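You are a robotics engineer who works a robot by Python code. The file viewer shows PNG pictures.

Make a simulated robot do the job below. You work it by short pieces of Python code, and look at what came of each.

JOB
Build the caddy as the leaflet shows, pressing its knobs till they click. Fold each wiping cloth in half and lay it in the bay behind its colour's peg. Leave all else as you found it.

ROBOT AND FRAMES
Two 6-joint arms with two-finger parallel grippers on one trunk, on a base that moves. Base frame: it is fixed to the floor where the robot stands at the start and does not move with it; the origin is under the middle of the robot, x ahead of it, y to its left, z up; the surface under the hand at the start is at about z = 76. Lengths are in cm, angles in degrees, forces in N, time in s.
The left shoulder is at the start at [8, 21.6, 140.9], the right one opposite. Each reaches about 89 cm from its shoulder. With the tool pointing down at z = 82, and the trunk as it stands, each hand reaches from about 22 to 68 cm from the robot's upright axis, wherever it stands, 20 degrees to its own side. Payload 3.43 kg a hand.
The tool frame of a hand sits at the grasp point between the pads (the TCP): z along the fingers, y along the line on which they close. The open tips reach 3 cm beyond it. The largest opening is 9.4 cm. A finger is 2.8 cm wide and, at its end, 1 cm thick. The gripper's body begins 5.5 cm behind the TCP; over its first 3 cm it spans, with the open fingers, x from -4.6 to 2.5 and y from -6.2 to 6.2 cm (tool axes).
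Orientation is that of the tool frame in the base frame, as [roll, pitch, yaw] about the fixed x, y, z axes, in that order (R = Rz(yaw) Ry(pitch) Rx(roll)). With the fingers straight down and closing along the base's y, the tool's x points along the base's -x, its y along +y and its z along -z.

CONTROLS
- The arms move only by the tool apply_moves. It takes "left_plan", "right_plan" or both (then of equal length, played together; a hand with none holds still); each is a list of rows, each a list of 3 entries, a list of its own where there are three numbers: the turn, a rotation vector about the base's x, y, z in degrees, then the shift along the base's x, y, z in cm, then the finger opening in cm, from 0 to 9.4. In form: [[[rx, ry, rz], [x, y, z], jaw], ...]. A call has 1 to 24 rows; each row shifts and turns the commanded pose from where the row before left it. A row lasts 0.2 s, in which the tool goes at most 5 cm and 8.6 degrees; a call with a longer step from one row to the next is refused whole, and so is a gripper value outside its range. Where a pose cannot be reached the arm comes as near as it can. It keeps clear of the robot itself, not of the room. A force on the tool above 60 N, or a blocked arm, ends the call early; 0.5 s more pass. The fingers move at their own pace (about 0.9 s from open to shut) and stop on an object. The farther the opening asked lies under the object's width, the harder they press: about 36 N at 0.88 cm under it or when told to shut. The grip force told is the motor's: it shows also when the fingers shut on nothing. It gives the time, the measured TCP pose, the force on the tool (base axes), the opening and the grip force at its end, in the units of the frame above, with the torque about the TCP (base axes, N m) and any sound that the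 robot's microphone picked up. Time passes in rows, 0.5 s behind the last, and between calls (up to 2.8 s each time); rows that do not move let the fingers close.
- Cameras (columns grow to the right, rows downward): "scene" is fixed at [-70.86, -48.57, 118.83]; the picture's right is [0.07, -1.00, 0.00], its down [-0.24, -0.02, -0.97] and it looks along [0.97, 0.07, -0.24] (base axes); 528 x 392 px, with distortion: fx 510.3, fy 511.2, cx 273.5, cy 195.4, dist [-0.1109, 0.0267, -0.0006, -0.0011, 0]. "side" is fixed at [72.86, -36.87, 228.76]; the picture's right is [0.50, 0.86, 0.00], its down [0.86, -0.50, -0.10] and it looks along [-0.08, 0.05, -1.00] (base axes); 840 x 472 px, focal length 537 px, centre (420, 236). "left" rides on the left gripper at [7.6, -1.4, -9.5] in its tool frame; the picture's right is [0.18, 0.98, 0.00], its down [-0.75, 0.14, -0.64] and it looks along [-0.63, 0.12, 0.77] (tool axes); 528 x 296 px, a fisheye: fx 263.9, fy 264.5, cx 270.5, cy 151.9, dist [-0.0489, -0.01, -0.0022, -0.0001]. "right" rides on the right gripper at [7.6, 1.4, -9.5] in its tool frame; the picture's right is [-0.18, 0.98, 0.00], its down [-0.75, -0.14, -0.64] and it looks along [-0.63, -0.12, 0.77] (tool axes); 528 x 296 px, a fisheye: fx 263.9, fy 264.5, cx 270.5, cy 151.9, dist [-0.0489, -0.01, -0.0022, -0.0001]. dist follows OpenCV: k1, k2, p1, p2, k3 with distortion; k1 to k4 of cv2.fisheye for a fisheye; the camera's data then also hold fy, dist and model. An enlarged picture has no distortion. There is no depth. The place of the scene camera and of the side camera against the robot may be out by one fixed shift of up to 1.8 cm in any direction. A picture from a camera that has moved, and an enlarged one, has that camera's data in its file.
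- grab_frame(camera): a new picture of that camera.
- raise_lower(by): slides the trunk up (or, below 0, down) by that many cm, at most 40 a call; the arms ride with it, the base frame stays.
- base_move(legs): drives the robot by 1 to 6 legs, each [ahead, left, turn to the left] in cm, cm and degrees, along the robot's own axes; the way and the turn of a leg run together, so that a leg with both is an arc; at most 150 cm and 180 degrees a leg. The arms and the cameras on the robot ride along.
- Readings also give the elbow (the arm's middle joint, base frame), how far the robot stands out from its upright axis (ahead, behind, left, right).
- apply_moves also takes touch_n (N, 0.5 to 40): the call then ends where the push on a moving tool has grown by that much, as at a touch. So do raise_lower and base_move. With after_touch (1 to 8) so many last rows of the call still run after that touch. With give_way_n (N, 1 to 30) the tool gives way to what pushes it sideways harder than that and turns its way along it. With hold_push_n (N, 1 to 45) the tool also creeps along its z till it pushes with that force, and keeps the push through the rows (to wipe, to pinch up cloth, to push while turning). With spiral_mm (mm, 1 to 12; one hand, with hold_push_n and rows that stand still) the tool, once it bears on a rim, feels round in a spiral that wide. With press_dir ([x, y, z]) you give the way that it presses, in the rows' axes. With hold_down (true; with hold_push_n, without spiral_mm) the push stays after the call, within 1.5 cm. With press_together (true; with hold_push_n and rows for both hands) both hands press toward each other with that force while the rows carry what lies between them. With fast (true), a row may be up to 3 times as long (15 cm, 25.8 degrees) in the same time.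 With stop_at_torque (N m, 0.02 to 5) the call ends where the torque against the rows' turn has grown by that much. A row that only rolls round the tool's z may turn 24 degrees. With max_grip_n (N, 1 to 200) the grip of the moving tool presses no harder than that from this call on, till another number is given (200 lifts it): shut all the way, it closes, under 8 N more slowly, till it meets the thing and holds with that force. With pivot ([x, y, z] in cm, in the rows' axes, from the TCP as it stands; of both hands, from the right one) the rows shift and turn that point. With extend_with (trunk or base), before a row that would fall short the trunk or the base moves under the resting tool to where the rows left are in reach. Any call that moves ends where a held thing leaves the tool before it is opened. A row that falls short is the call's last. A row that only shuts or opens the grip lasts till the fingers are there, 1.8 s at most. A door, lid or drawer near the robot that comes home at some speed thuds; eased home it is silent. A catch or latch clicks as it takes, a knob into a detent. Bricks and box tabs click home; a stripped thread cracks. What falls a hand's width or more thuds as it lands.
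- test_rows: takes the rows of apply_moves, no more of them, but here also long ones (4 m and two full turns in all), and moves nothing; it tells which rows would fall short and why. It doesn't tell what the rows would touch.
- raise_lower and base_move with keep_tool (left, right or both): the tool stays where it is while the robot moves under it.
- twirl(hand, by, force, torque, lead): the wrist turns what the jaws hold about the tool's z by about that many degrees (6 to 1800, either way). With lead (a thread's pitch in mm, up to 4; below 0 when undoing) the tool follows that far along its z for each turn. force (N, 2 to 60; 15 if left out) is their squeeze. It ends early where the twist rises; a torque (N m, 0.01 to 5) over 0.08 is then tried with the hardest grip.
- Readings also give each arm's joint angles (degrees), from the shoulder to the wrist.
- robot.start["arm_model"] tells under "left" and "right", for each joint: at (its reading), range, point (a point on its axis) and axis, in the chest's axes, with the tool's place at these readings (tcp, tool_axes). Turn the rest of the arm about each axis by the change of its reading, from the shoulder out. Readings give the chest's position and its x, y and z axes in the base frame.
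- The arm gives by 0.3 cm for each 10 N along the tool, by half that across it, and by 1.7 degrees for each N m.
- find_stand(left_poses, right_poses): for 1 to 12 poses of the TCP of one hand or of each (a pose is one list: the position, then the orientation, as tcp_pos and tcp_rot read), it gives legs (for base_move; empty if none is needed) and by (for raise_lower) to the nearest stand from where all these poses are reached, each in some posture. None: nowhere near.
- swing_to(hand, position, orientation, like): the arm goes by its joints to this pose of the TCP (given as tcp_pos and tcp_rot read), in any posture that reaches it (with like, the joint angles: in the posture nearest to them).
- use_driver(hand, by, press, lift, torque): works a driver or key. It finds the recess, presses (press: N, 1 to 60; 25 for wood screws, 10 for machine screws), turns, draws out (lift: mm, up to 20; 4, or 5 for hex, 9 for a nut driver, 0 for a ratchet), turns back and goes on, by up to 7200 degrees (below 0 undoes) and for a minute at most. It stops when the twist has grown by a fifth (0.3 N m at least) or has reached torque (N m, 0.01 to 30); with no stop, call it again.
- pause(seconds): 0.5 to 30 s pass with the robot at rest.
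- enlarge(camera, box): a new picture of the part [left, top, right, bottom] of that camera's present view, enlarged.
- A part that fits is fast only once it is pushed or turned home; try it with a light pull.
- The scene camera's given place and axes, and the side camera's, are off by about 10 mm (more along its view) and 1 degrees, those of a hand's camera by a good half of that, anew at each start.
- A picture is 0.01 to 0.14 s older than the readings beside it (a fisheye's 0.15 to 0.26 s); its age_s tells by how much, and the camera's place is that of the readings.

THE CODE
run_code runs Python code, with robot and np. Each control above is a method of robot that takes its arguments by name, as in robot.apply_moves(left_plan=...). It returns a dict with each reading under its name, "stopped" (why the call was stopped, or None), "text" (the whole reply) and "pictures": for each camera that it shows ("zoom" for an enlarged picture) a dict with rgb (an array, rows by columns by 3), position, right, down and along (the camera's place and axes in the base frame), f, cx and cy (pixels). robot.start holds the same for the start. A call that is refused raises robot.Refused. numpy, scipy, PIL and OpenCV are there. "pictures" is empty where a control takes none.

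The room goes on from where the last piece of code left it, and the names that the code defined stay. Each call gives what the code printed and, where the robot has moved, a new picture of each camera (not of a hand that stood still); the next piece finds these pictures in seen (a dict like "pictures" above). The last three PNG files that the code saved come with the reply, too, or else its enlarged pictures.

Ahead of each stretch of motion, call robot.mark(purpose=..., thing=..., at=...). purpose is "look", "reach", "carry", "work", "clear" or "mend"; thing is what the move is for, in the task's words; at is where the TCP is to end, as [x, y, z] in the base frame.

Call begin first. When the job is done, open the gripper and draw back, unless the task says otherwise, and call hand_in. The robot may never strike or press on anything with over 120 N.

Request:
begin()

```text
The code runs in /workdir/runs/start0.
clock: 0.0
left_tcp_pos: [45.81, -4.89, 94.72]
left_tcp_rot: [-180.0, 0.0, 180.0]
left_ft_force: [0.0, 0.0, 0.0]
left_torque: [0.0, 0.0, 0.0]
left_finger_gap: 9.4
left_finger_force: 0.1
left_joint angles: [-35.0, 18.6, 0.0, 91.6, 0.0, -110.2, 35.0]
left_elbow: [20.3, 12.9, 107.8]
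right_tcp_pos: [36.73, -47.95, 94.46]
right_tcp_rot: [180.0, 0.0, 180.0]
right_ft_force: [0.0, 0.0, 0.0]
right_torque: [0.0, 0.0, 0.0]
right_finger_gap: 9.4
right_finger_force: 0.1
right_joint angles: [42.6, 7.6, 0.0, 106.3, 0.0, -113.9, -42.6]
right_elbow: [14.2, -27.3, 105.5]
trunk travel left (down, up): [-74.1, 9.9]
robot x, y, heading: [0.01, -0.03, 0.1]
stands out: [51.0, 33.0, 31.0, 54.0]
chest position: [0.03, -0.02, 140.91]
chest axes: [[1.0, 0.0, -0.0002], [0.0, 1.0, 0.0001], [0.0002, -0.0001, 1.0]]
at 0 s; pictures: scene, right, left, side
```

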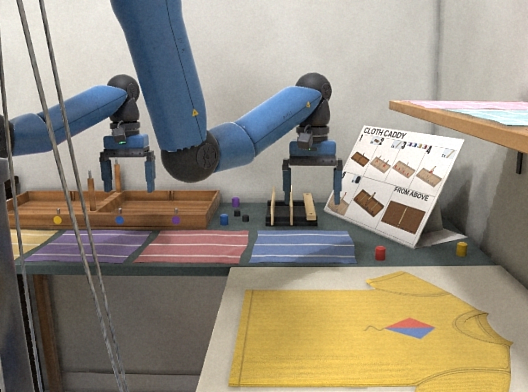

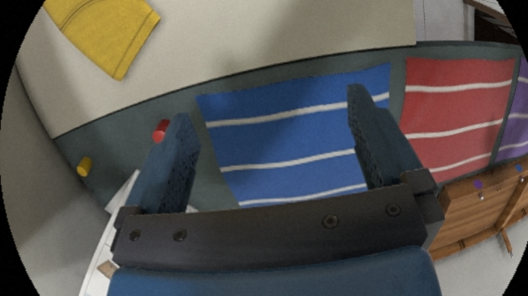

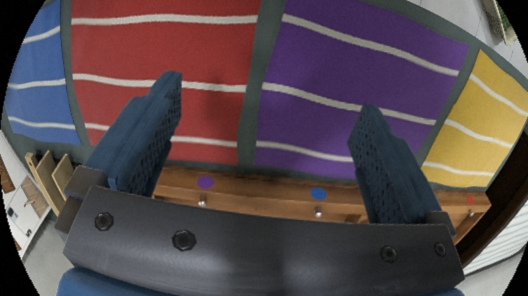

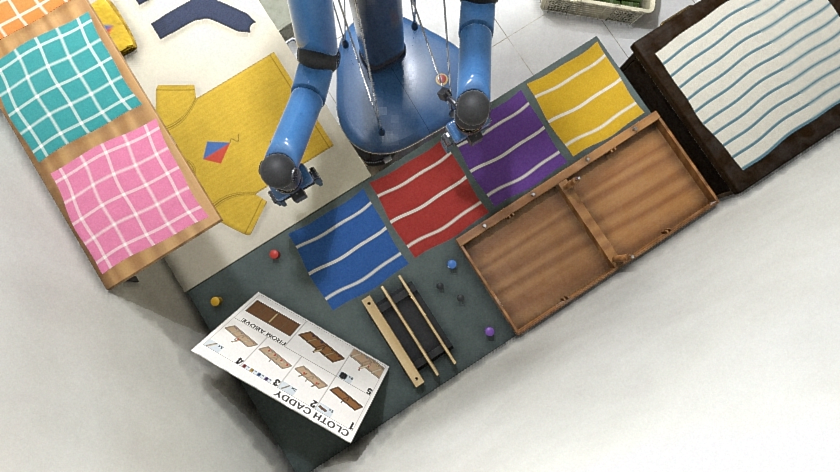

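```python
from PIL import Image
import cv2
def save(p,name,scale=1):
    im=Image.fromarray(np.asarray(p['rgb']).astype(np.uint8))
    if scale!=1: im=im.resize((int(im.width*scale),int(im.height*scale)),Image.LANCZOS)
    im.save(name)
r=robot.enlarge(camera='scene',box=[320,115,470,255]); z1=r['pictures']['zoom']; print(z1['rgb'].shape, r['text'])
r=robot.enlarge(camera='side',box=[185,285,395,450]); z2=r['pictures']['zoom']; print(z2['rgb'].shape)
save(z1,'a.png'); 
Image.fromarray(z2['rgb']).rotate(180-0,expand=True).save('b.png')
print(robot.start.keys())
print(robot.start['arm_model'])
```

```text
(393, 528, 3) 2.76 times; it has an f, cx and cy of its own
(472, 840, 3)
dict_keys(['stopped', 'text', 'clock', 'left_tcp_pos', 'left_tcp_rot', 'left_ft_force', 'left_torque', 'left_finger_gap', 'left_finger_force', 'left_joint angles', 'left_elbow', 'right_tcp_pos', 'right_tcp_rot', 'right_ft_force', 'right_torque', 'right_finger_gap', 'right_finger_force', 'right_joint angles', 'right_elbow', 'trunk travel left (down, up)', 'robot x, y, heading', 'stands out', 'chest position', 'chest axes', 'pictures', 'arm_model'])
{'left': {'at': [-34.98, 18.56, 0.0, 91.64, -0.01, -110.22, 34.95], 'range': [[-107.0, 107.0], [-66.0, 124.0], [0.0, 0.0], [2.0, 147.0], [-164.0, 164.0], [-115.0, 115.0], [-172.0, 172.0]], 'point': [[7.97, 21.58, 10.21], [7.97, 21.58, 0.02], [10.81, 19.59, -10.29], [20.31, 12.95, -33.16], [29.17, 6.75, -33.12], [45.77, -4.87, -25.65], [45.77, -4.87, -32.65]], 'axis': [[-0.0002, 0.0001, 1.0], [-0.5733, -0.8193, 0.0], [0.0, 0.0, 0.0], [-0.5733, -0.8193, 0.0], [-0.7689, 0.538, -0.3456], [-0.5733, -0.8194, -0.0002], [-0.0001, -0.0001, 1.0]], 'slides': [False, False, False, False, False, False, False], 'tcp': [45.77, -4.87, -46.15], 'tool_axes': [[-1.0, 0.0005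, -0.0001], [0.0005, 1.0, 0.0001], [0.0001, 0.0001, -1.0]]}, 'right': {'at': [42.57, 7.6, 0.0, 106.32, -0.02, -113.92, -42.59], 'range': [[-107.0, 107.0], [-66.0, 124.0], [0.0, 0.0], [2.0, 147.0], [-164.0, 164.0], [-115.0, 115.0], [-172.0, 172.0]], 'point': [[7.97, -21.55, 10.21], [7.97, -21.55, 0.02], [9.03, -22.52, -10.75], [14.21, -27.28, -35.41], [22.16, -34.58, -34.67], [36.69, -47.93, -25.91], [36.69, -47.93, -32.91]], 'axis': [[0.0002, -0.0001, -1.0], [-0.6765, -0.7365, 0.0], [0.0, 0.0, 0.0], [-0.6765, -0.7365, 0.0], [0.6731, -0.6183, 0.4056], [-0.6766, -0.7364, 0.0002], [0.0, -0.0003, -1.0]], 'slides': [False, False, False, False, False, False, False], 'tcp': [36.69, -47.93, -46.41], 'tool_axes': [[-1.0, -0.0003, 0.0], [-0.0003, 1.0, -0.0003], [0.0, -0.0003, -1.0]]}}
at 0 s; pictures: a.png, b.png
```

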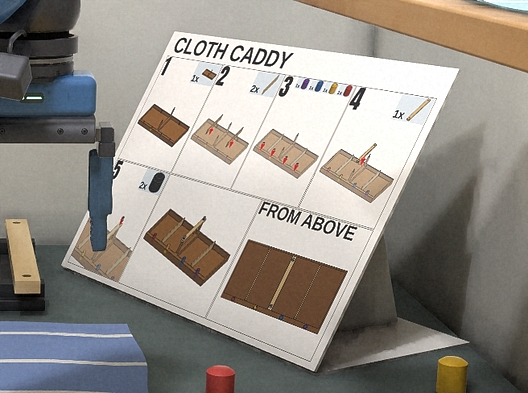

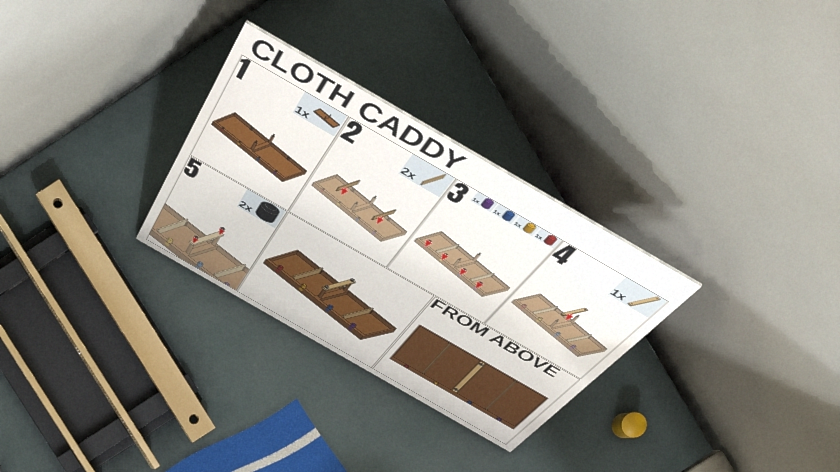

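```python
def zoom(cam,box):
    return robot.enlarge(camera=cam,box=box)['pictures']['zoom']
# rectify leaflet from side
za=zoom('side',[255,335,395,445-31])
zb=zoom('side',[255,366,395,445])
zc=zoom('side',[190,288,330,367])
def rot(p,ang,name,s=1.6):
    im=Image.fromarray(p['rgb']).rotate(ang,expand=True,resample=Image.BICUBIC)
    im=im.resize((int(im.width*s),int(im.height*s)),Image.LANCZOS); im.save(name)
rot(za,208,'a.png');rot(zb,208,'b.png');rot(zc,208,'c.png')
```

```text
at 0 s; pictures: a.png, b.png, c.png
```

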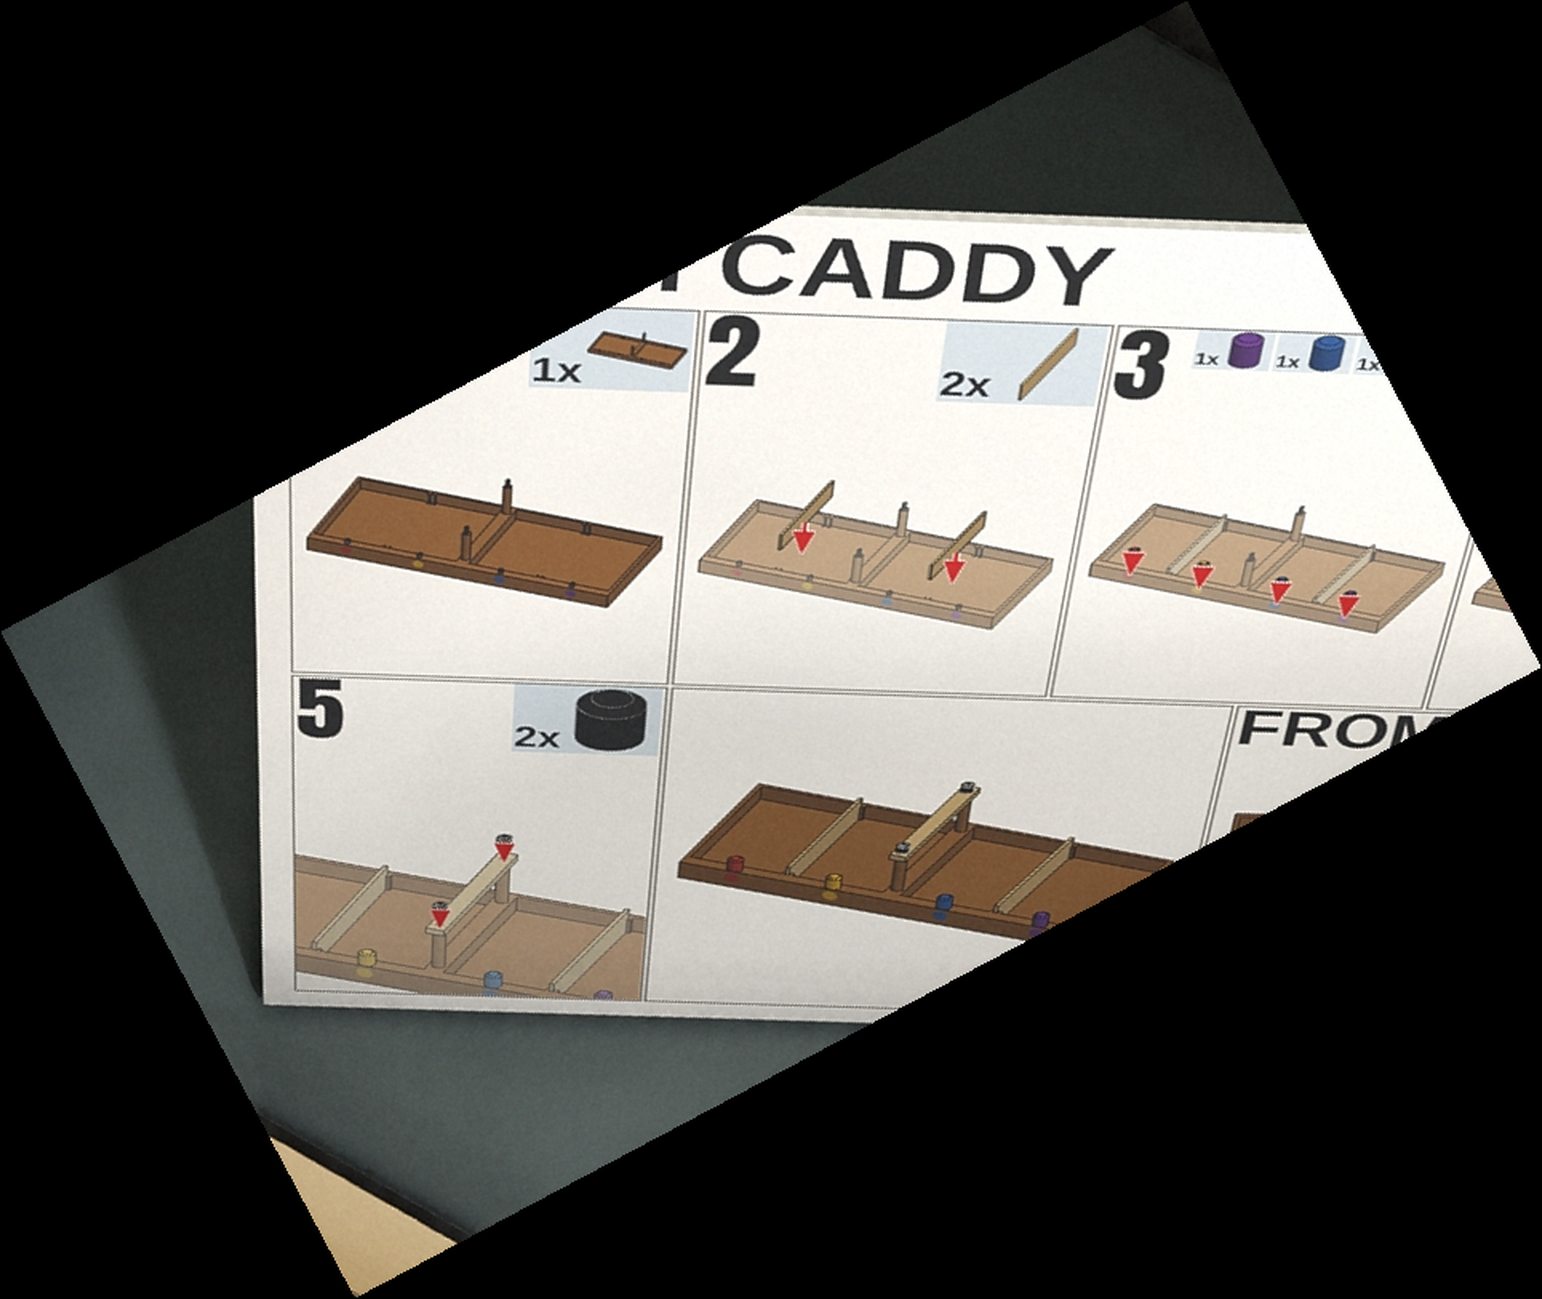

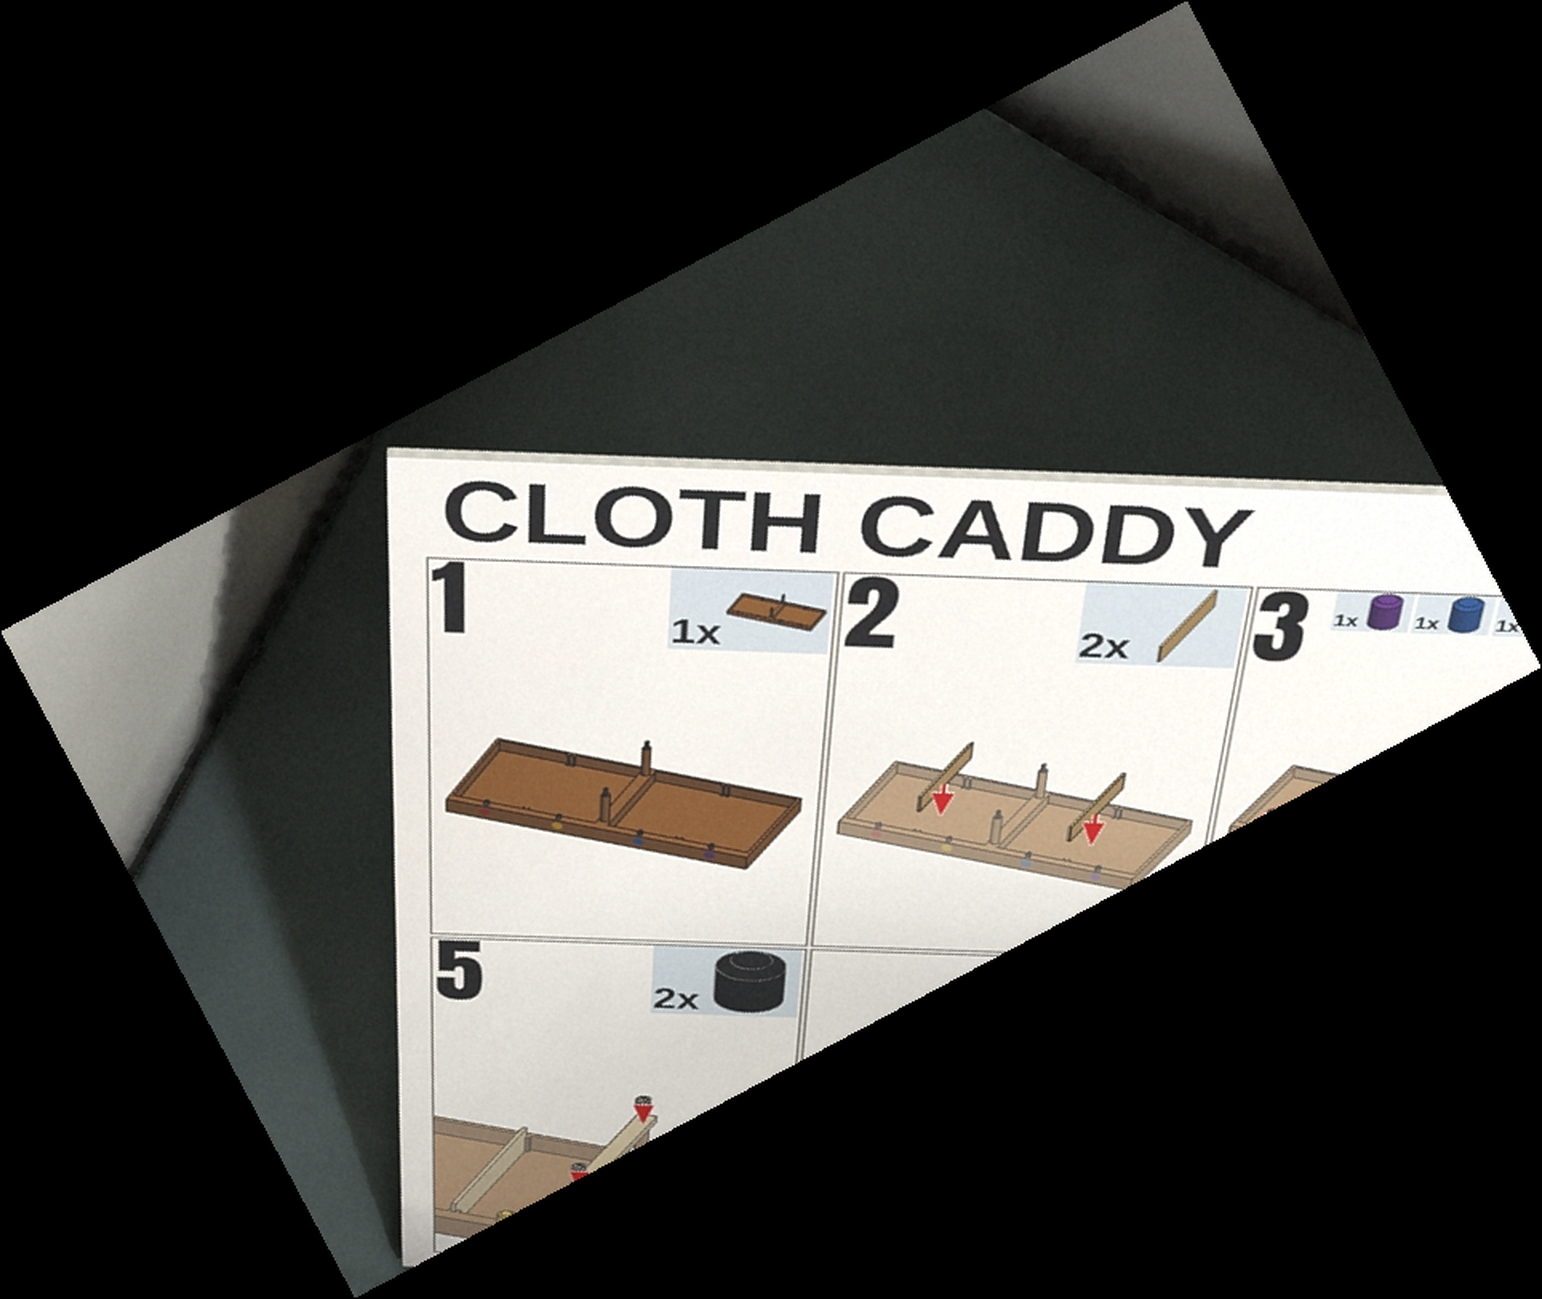

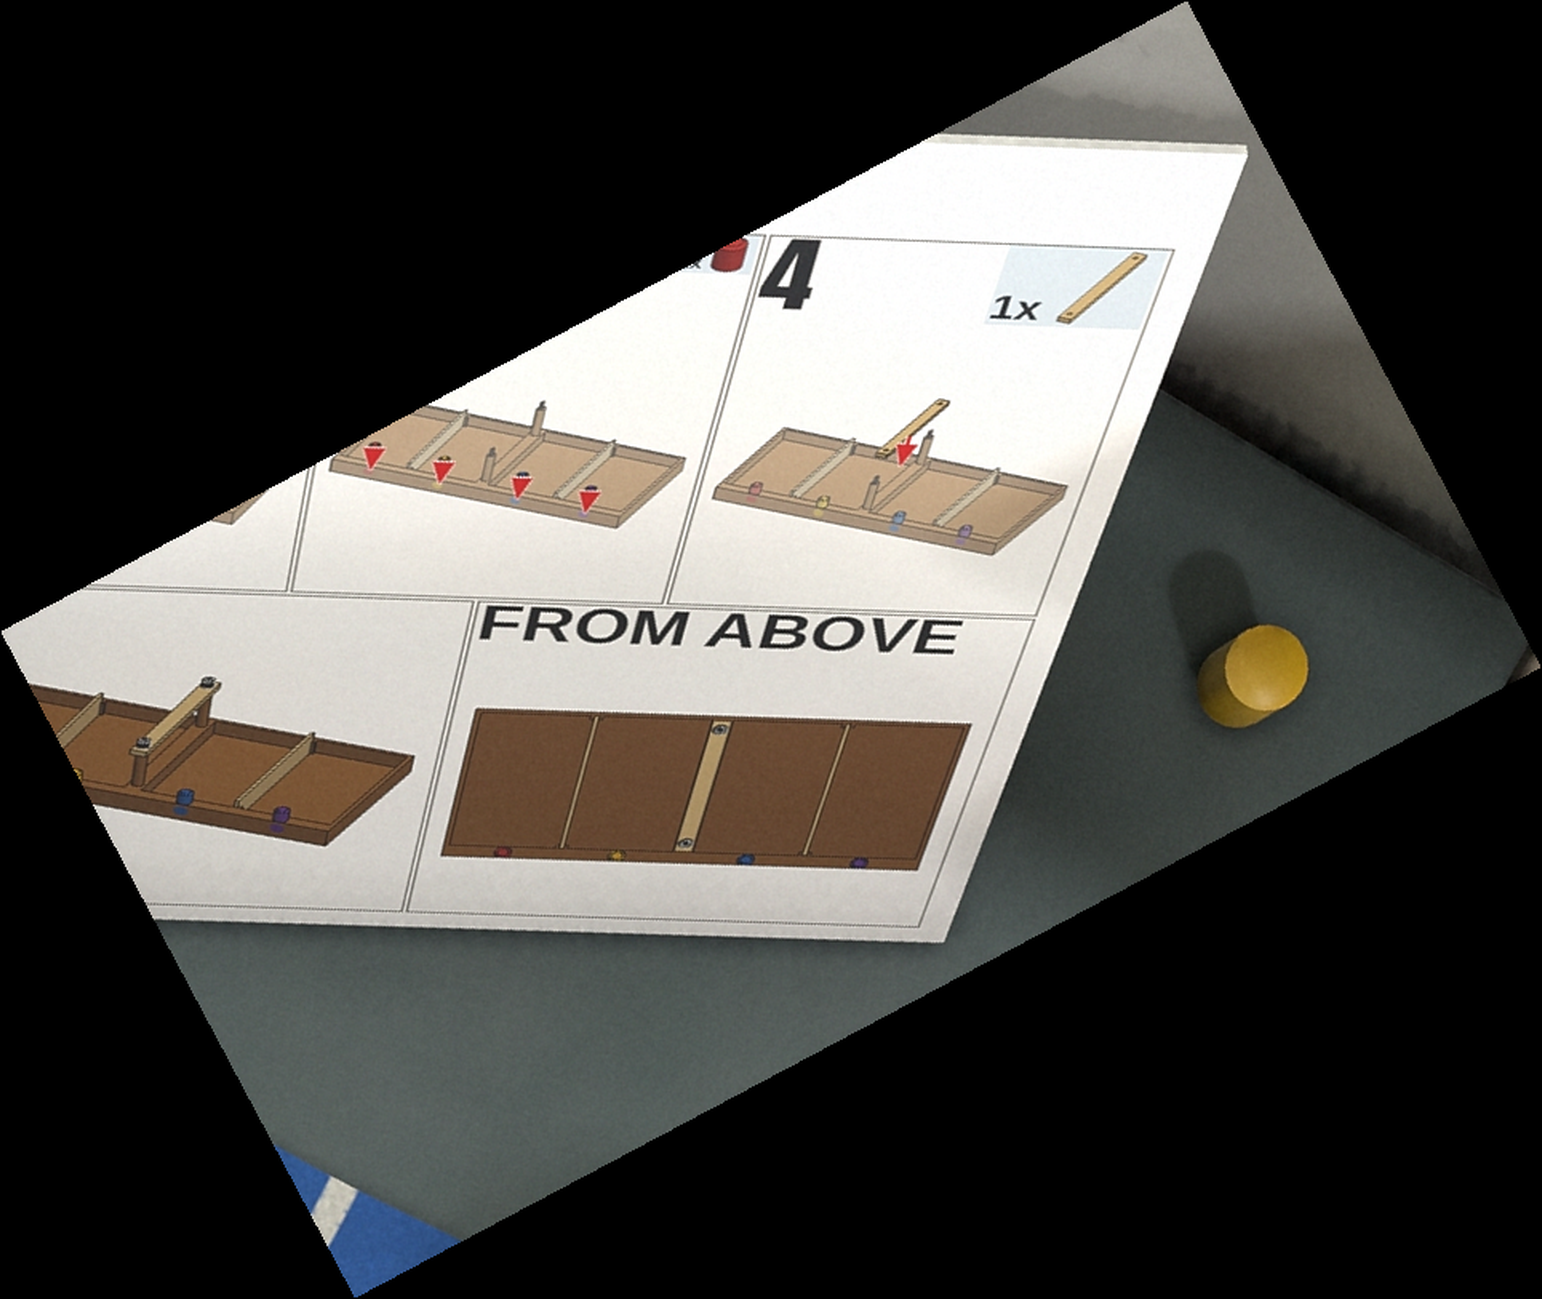

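```python
def cam(p):
    return np.array(p['position'],float),np.array(p['right'],float),np.array(p['down'],float),np.array(p['along'],float)
def proj(p,P):
    o,r,d,a=cam(p); P=np.asarray(P,float); Q=P-o
    x=Q@r; y=Q@d; z=Q@a
    fx=p['f']; fy=p.get('fy',fx); dist=p.get('dist',None); model=p.get('model',None)
    if dist is not None and model and 'fish' in str(model):
        rr=np.hypot(x,y)+1e-12; th=np.arctan2(rr,z); k=dist
        td=th*(1+k[0]*th**2+k[1]*th**4+k[2]*th**6+k[3]*th**8)
        u=td*x/rr; v=td*y/rr
    else:
        u=x/z; v=y/z
        if dist is not None:
            k1,k2,p1,p2,k3=dist; r2=u*u+v*v; f=1+k1*r2+k2*r2**2+k3*r2**3
            u,v=u*f+2*p1*u*v+p2*(r2+2*u*u), v*f+p1*(r2+2*v*v)+2*p2*u*v
    return np.stack([fx*u+p['cx'],fy*v+p['cy']],-1)
def ray(p,uv):
    o,r,d,a=cam(p); fx=p['f']; fy=p.get('fy',fx); dist=p.get('dist',None); model=p.get('model',None)
    u=(uv[0]-p['cx'])/fx; v=(uv[1]-p['cy'])/fy
    if dist is not None and model and 'fish' in str(model):
        td=np.hypot(u,v); th=td; k=dist
        for i in range(30): th=td/(1+k[0]*th**2+k[1]*th**4+k[2]*th**6+k[3]*th**8)
        D=np.sin(th)*(u*r+v*d)/(td+1e-12)+np.cos(th)*a
    else:
        if dist is not None:
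            K=np.eye(3); uu=cv2.undistortPoints(np.array([[[u,v]]],float),K,np.array(dist,float))[0,0]; u,v=uu
        D=u*r+v*d+a
    return o,D/np.linalg.norm(D)
def hit(p,uv,z):
    o,D=ray(p,uv); return o+D*(z-o[2])/D[2]
def tri(*obs):
    A=np.zeros((3,3));b=np.zeros(3);R=[]
    for p,uv in obs:
        o,D=ray(p,uv); M=np.eye(3)-np.outer(D,D); A+=M;b+=M@o;R.append((o,D,M))
    X=np.linalg.solve(A,b)
    return X,[round(float(np.linalg.norm(M@(X-o))),3) for o,D,M in R]
S0=robot.start['pictures']
for k,v in S0.items(): print(k,{a:b for a,b in v.items() if a!='rgb'})
def ortho(ps,z,xr,yr,res=20,name='a.png',grid=5):
    # image: up=+x, left=+y
    xs=np.arange(xr[1],xr[0],-1/res); ys=np.arange(yr[1],yr[0],-1/res)
    Y,X=np.meshgrid(ys,xs); P=np.stack([X,Y,np.full_like(X,z)],-1)
    out=np.zeros(X.shape+(3,),np.uint8)
    if isinstance(ps,dict): ps=[ps]
    for p in ps:
        uv=proj(p,P).astype(np.float32); H,W=p['rgb'].shape[:2]
        im=cv2.remap(np.ascontiguousarray(p['rgb']),uv[...,0],uv[...,1],cv2.INTER_CUBIC)
        o,r,d,a=cam(p)
        m=(uv[...,0]>1)&(uv[...,0]<W-2)&(uv[...,1]>1)&(uv[...,1]<H-2)&((P-o)@a>0)
        out[m]=im[m]
    if grid:
        ov=out.copy()
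        for x in np.arange(np.ceil(xr[0]/grid)*grid,xr[1],grid):
            r_=int(round((xr[1]-x)*res)); cv2.line(ov,(0,r_),(out.shape[1],r_),(255,255,255),1)
        for y in np.arange(np.ceil(yr[0]/grid)*grid,yr[1],grid):
            c=int(round((yr[1]-y)*res)); cv2.line(ov,(c,0),(c,out.shape[0]),(255,255,255),1)
        out=cv2.addWeighted(ov,0.3,out,0.7,0)
        for x in np.arange(np.ceil(xr[0]/grid)*grid,xr[1],grid):
            r_=int(round((xr[1]-x)*res)); cv2.putText(out,'%g'%x,(2,r_-2),0,0.45,(0,255,0),1)
        for y in np.arange(np.ceil(yr[0]/grid)*grid,yr[1],grid):
            c=int(round((yr[1]-y)*res)); cv2.putText(out,'%g'%y,(c+2,12),0,0.45,(0,255,0),1)
    if name: Image.fromarray(out).save(name)
    return out
def tiles(xs,ys,w=140,h=79):
    return [zoom('side',[x,y,x+w,y+h]) for x in xs for y in ys]
T0=tiles(range(180,720,130),range(20,400,72))
ortho([S0['side']]+T0,76,(15,90),(-100,55),res=11,name='a.png')
```

```text
scene {'position': array([-70.86, -48.57, 118.83]), 'right': array([ 0.0712, -0.9975,  0.    ]), 'down': array([-0.2381, -0.017 , -0.9711]), 'along': array([ 0.9686,  0.0691, -0.2387]), 'f': 510.3, 'cx': 273.5, 'cy': 195.4, 'fy': 511.2, 'dist': array([-0.1109,  0.0267, -0.0006, -0.0011,  0.    ]), 'model': 'radial', 'age_s': 0.048}
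right {'position': array([ 29.16, -46.55, 104.02]), 'right': array([ 1.842e-01,  9.829e-01, -1.000e-04]), 'down': array([ 0.7541, -0.1413,  0.6413]), 'along': array([ 0.6303, -0.1183, -0.7673]), 'f': 263.9, 'cx': 270.5, 'cy': 151.9, 'fy': 264.5, 'dist': array([-0.0489, -0.01  , -0.0022, -0.0001]), 'model': 'fisheye', 'age_s': 0.191}
left {'position': array([ 38.1 ,  -6.23, 104.23]), 'right': array([-1.832e-01,  9.831e-01,  4.000e-04]), 'down': array([0.7544, 0.1404, 0.6413]), 'along': array([ 0.6304,  0.1179, -0.7672]), 'f': 263.9, 'cx': 270.5, 'cy': 151.9, 'fy': 264.5, 'dist': array([-0.0489, -0.01  , -0.0022, -0.0001]), 'model': 'fisheye', 'age_s': 0.234}
side {'position': array([ 72.86, -36.87, 228.76]), 'right': array([0.5027, 0.8644, 0.    ]), 'down': array([ 0.8605, -0.5004, -0.0954]), 'along': array([-0.0825,  0.048 , -0.9954]), 'f': 536.9, 'cx': 420.0, 'cy': 236.0, 'age_s': 0.025}
at 0 s; pictures: a.png
```

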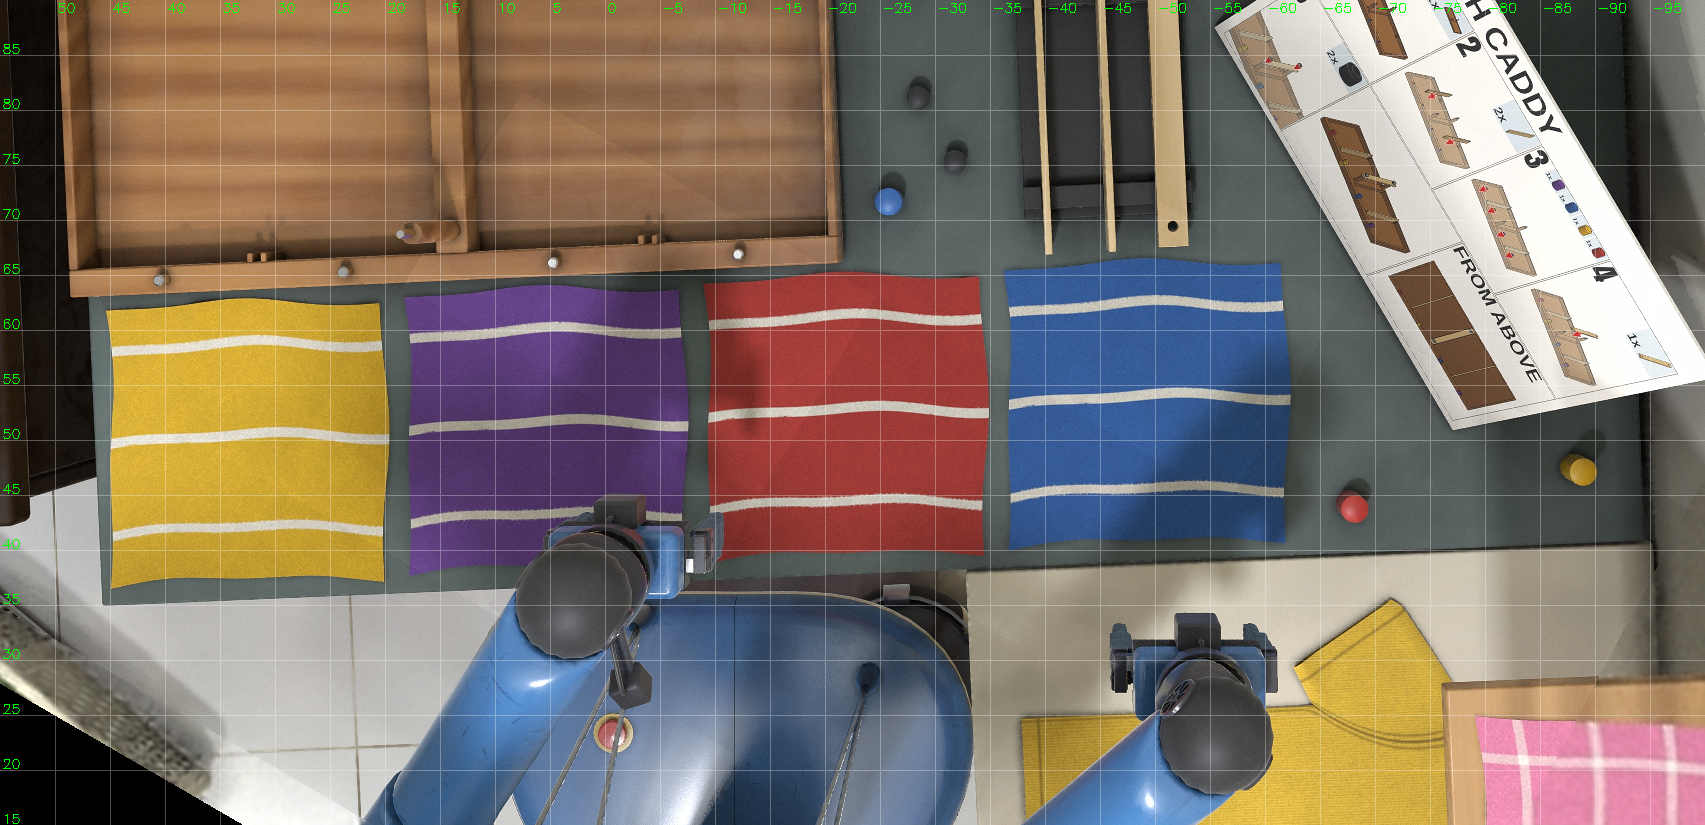

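```python
ortho([S0['side']]+T0,76,(-50,110),(-115,85),res=7,name='a.png',grid=10)
ortho([S0['side']]+T0,78,(58,100),(-25,52),res=22,name='b.png')
ortho([S0['side']]+T0,78,(60,100),(-60,-15),res=30,name='c.png')
```

```text
at 0 s; pictures: a.png, b.png, c.png
```

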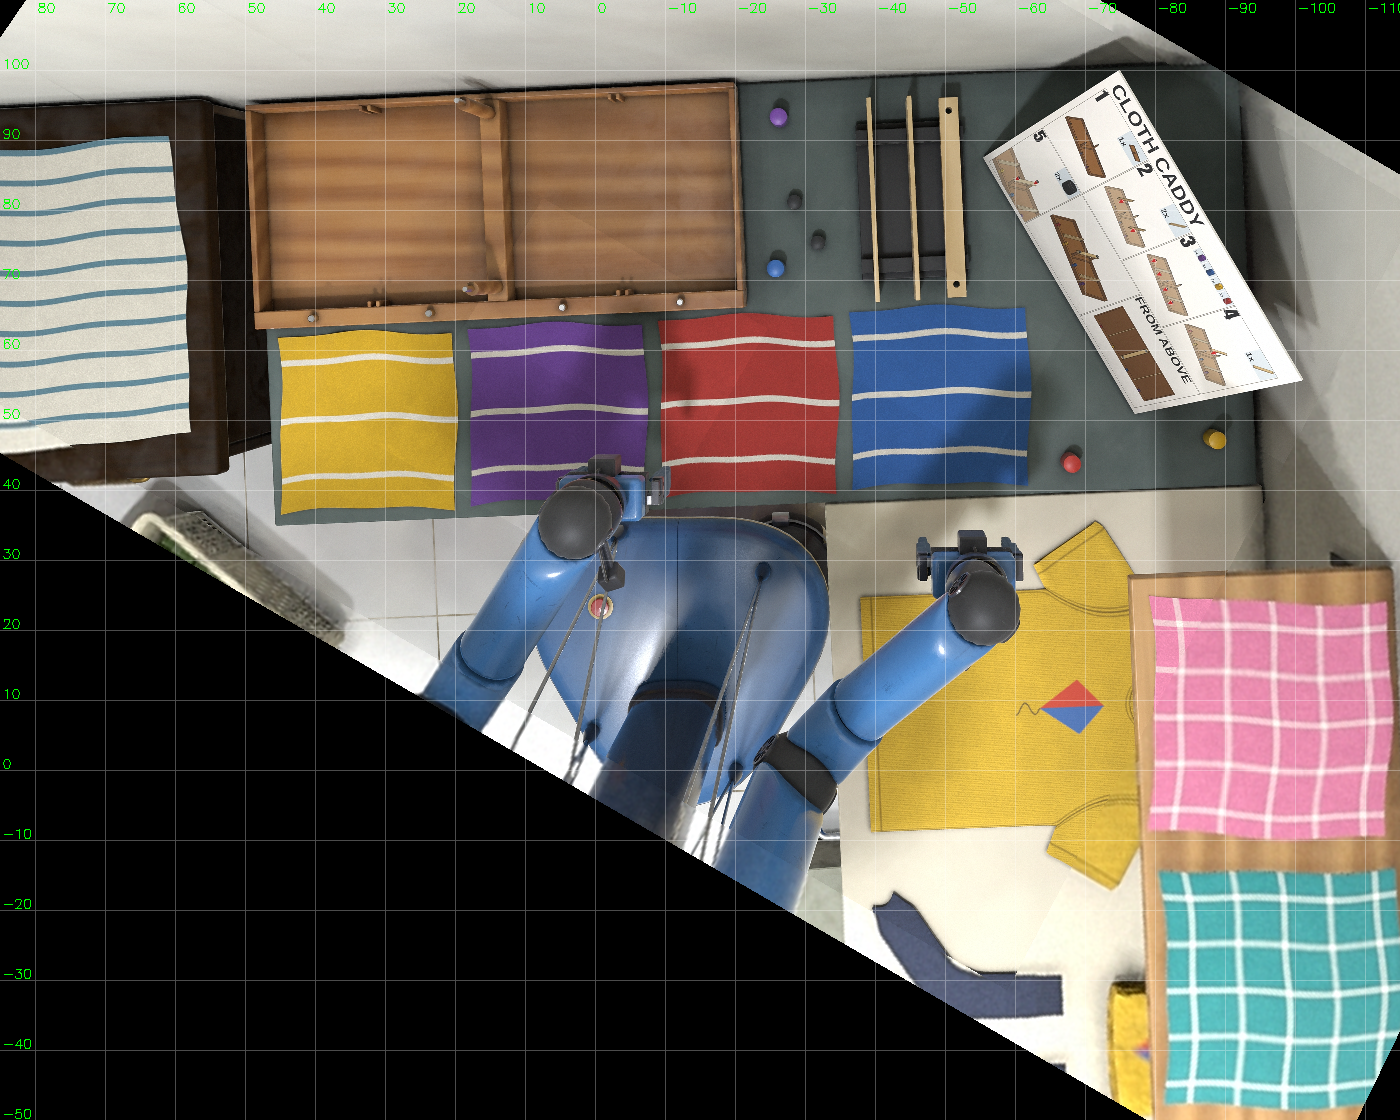

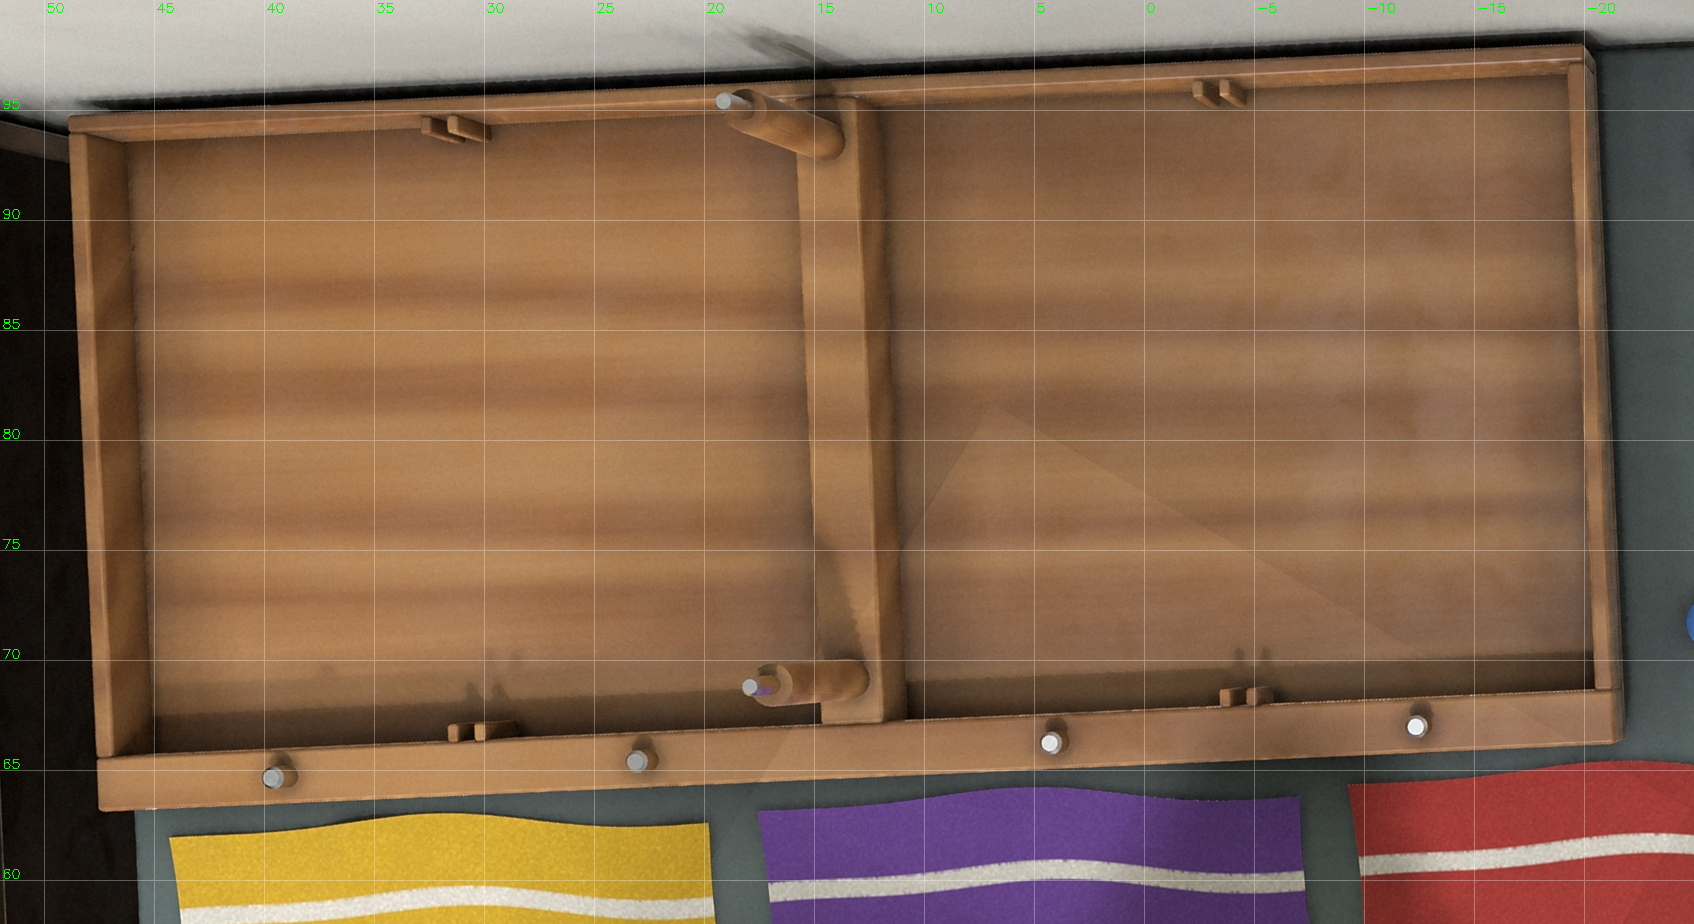

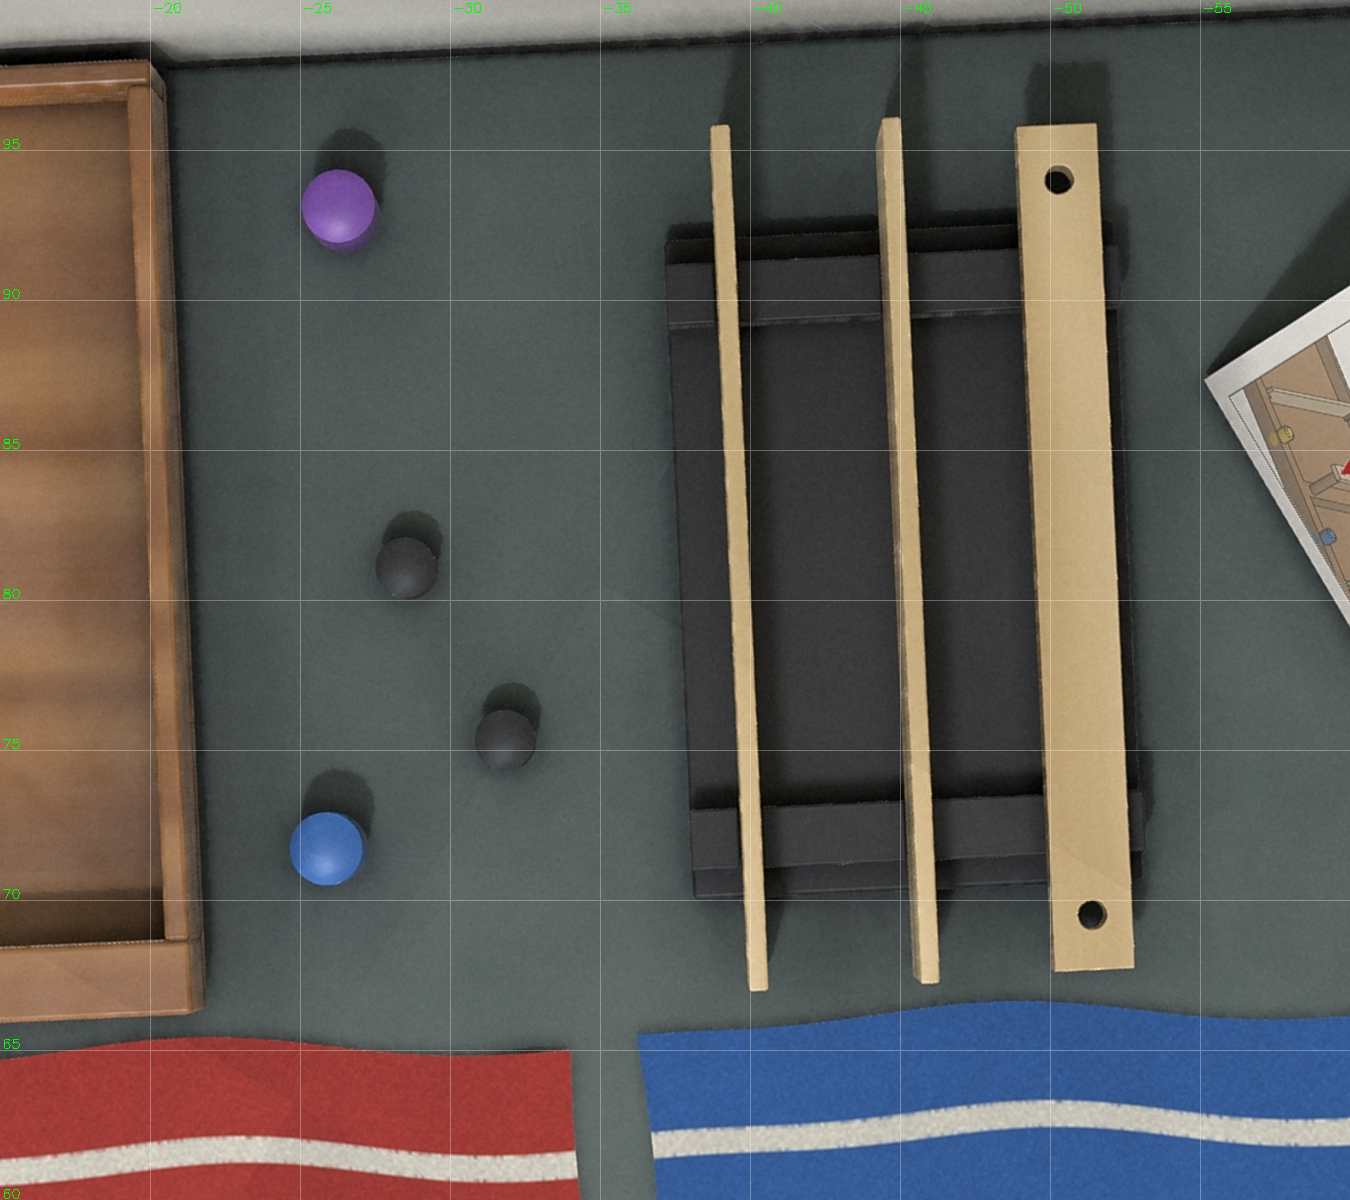

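```python
Z1=zoom('scene',[0,150,110,232]);Z2=zoom('scene',[80,150,190,232]);Z3=zoom('scene',[160,165,260,240]);Z4=zoom('scene',[245,170,335,237]);Z5=zoom('scene',[365,215,475,297])
def mont(ps,name,s=1.6,nc=None):
    ims=[np.array(Image.fromarray(p['rgb'] if isinstance(p,dict) else p).resize((int((p['rgb'] if isinstance(p,dict) else p).shape[1]*s),int((p['rgb'] if isinstance(p,dict) else p).shape[0]*s)),Image.LANCZOS)) for p in ps]
    H=max(i.shape[0] for i in ims); ims=[np.pad(i,((0,H-i.shape[0]),(0,0),(0,0))) for i in ims]
    Image.fromarray(np.hstack(ims)).save(name)
mont([Z1,Z2],'a.png');mont([Z3,Z4],'b.png');mont([Z5],'c.png')
```

```text
at 0 s; pictures: a.png, b.png, c.png
```

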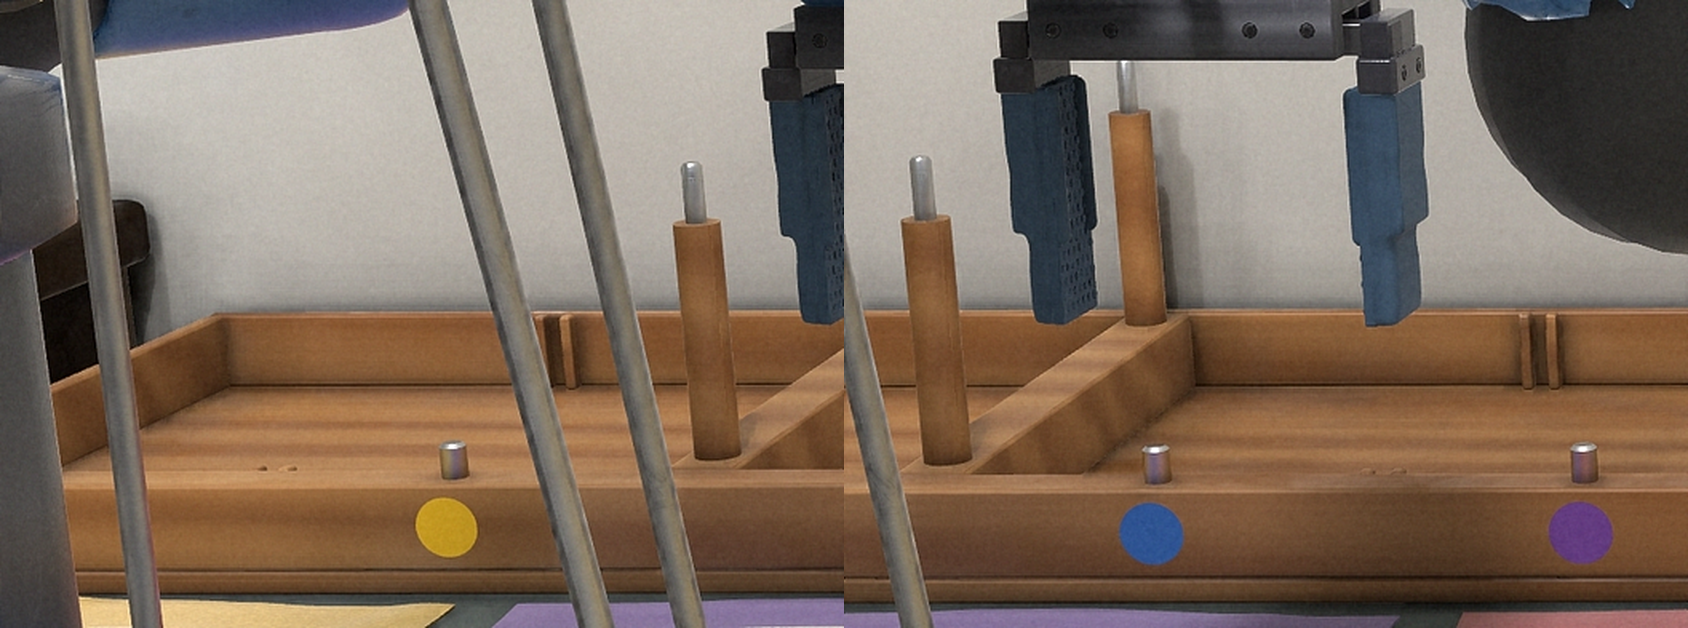

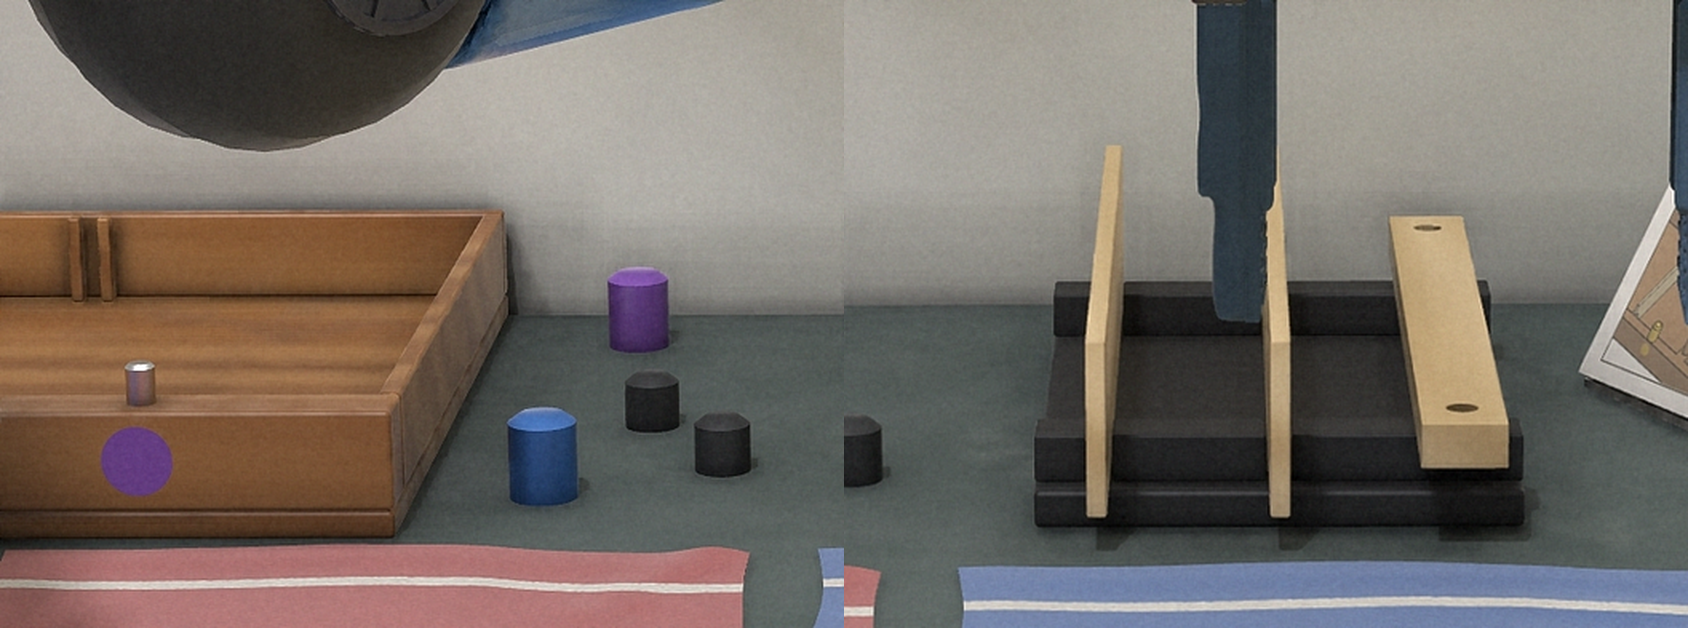

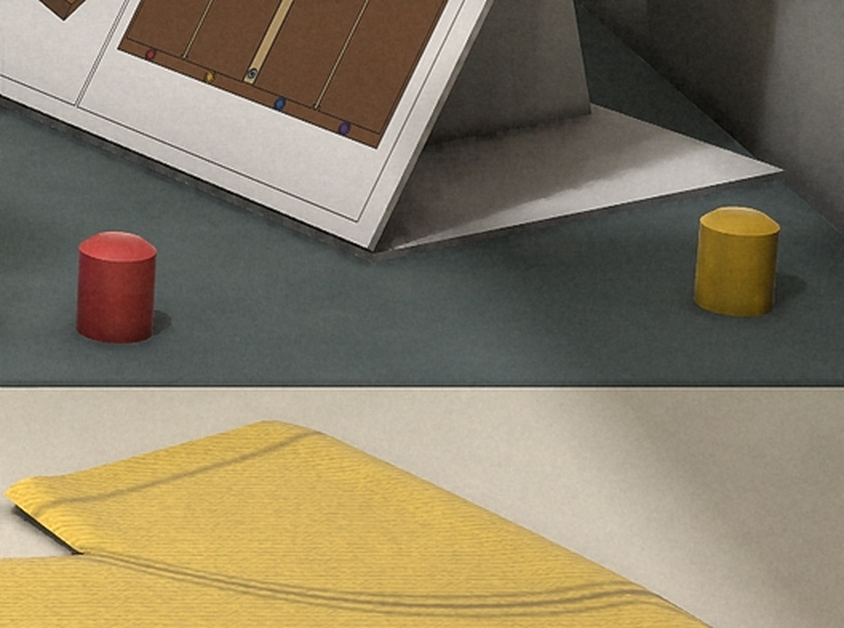

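```python
Za=zoom('scene',[0,230,240,392]);Zb=zoom('side',[290,0,530,180]);
mont([Za],'a.png',2);mont([Zb],'b.png',1.5)
g=robot.grab_frame(camera='scene')['pictures']['scene']; save(g,'c.png',2.5)
D=[180,0,180]
for nm,l,r in [('purple',None,[[93,-26,80]+D]),('div',None,[[81,-39,83]+D,[81,-4,83]+D,[81,-45,83]+D]),('div2',None,[[81,-45,83]+D,[80,30,83]+D]),('yel',None,[[47,-87,80]+D]),('post',None,[[93,14,95]+D]),('postL',[[93,14,95]+D],None)]:
    kw={}
    if l: kw['left_poses']=l
    if r: kw['right_poses']=r
    try:
        print(nm,robot.find_stand(**kw)['text'])
    except Exception as e: print(nm,e)
```

```text
purple legs: [[22.5, 0.0, 0.0], [0.0, 0.0, 30.0]]
by: -20.0
div legs: [[22.5, 0.0, 0.0], [0.0, 0.0, 30.0]]
by: -10.0
div2 legs: [[22.5, 7.5, 0.0], [0.0, 0.0, 30.0]]
by: -20.0
yel legs: None
by: None
post legs: [[22.5, 7.5, 0.0], [0.0, 0.0, 30.0]]
by: -10.0
postL legs: [[22.5, 7.5, 0.0], [0.0, 0.0, -15.0]]
by: -10.0
at 0 s; pictures: scene, side, a.png, b.png, c.png
```

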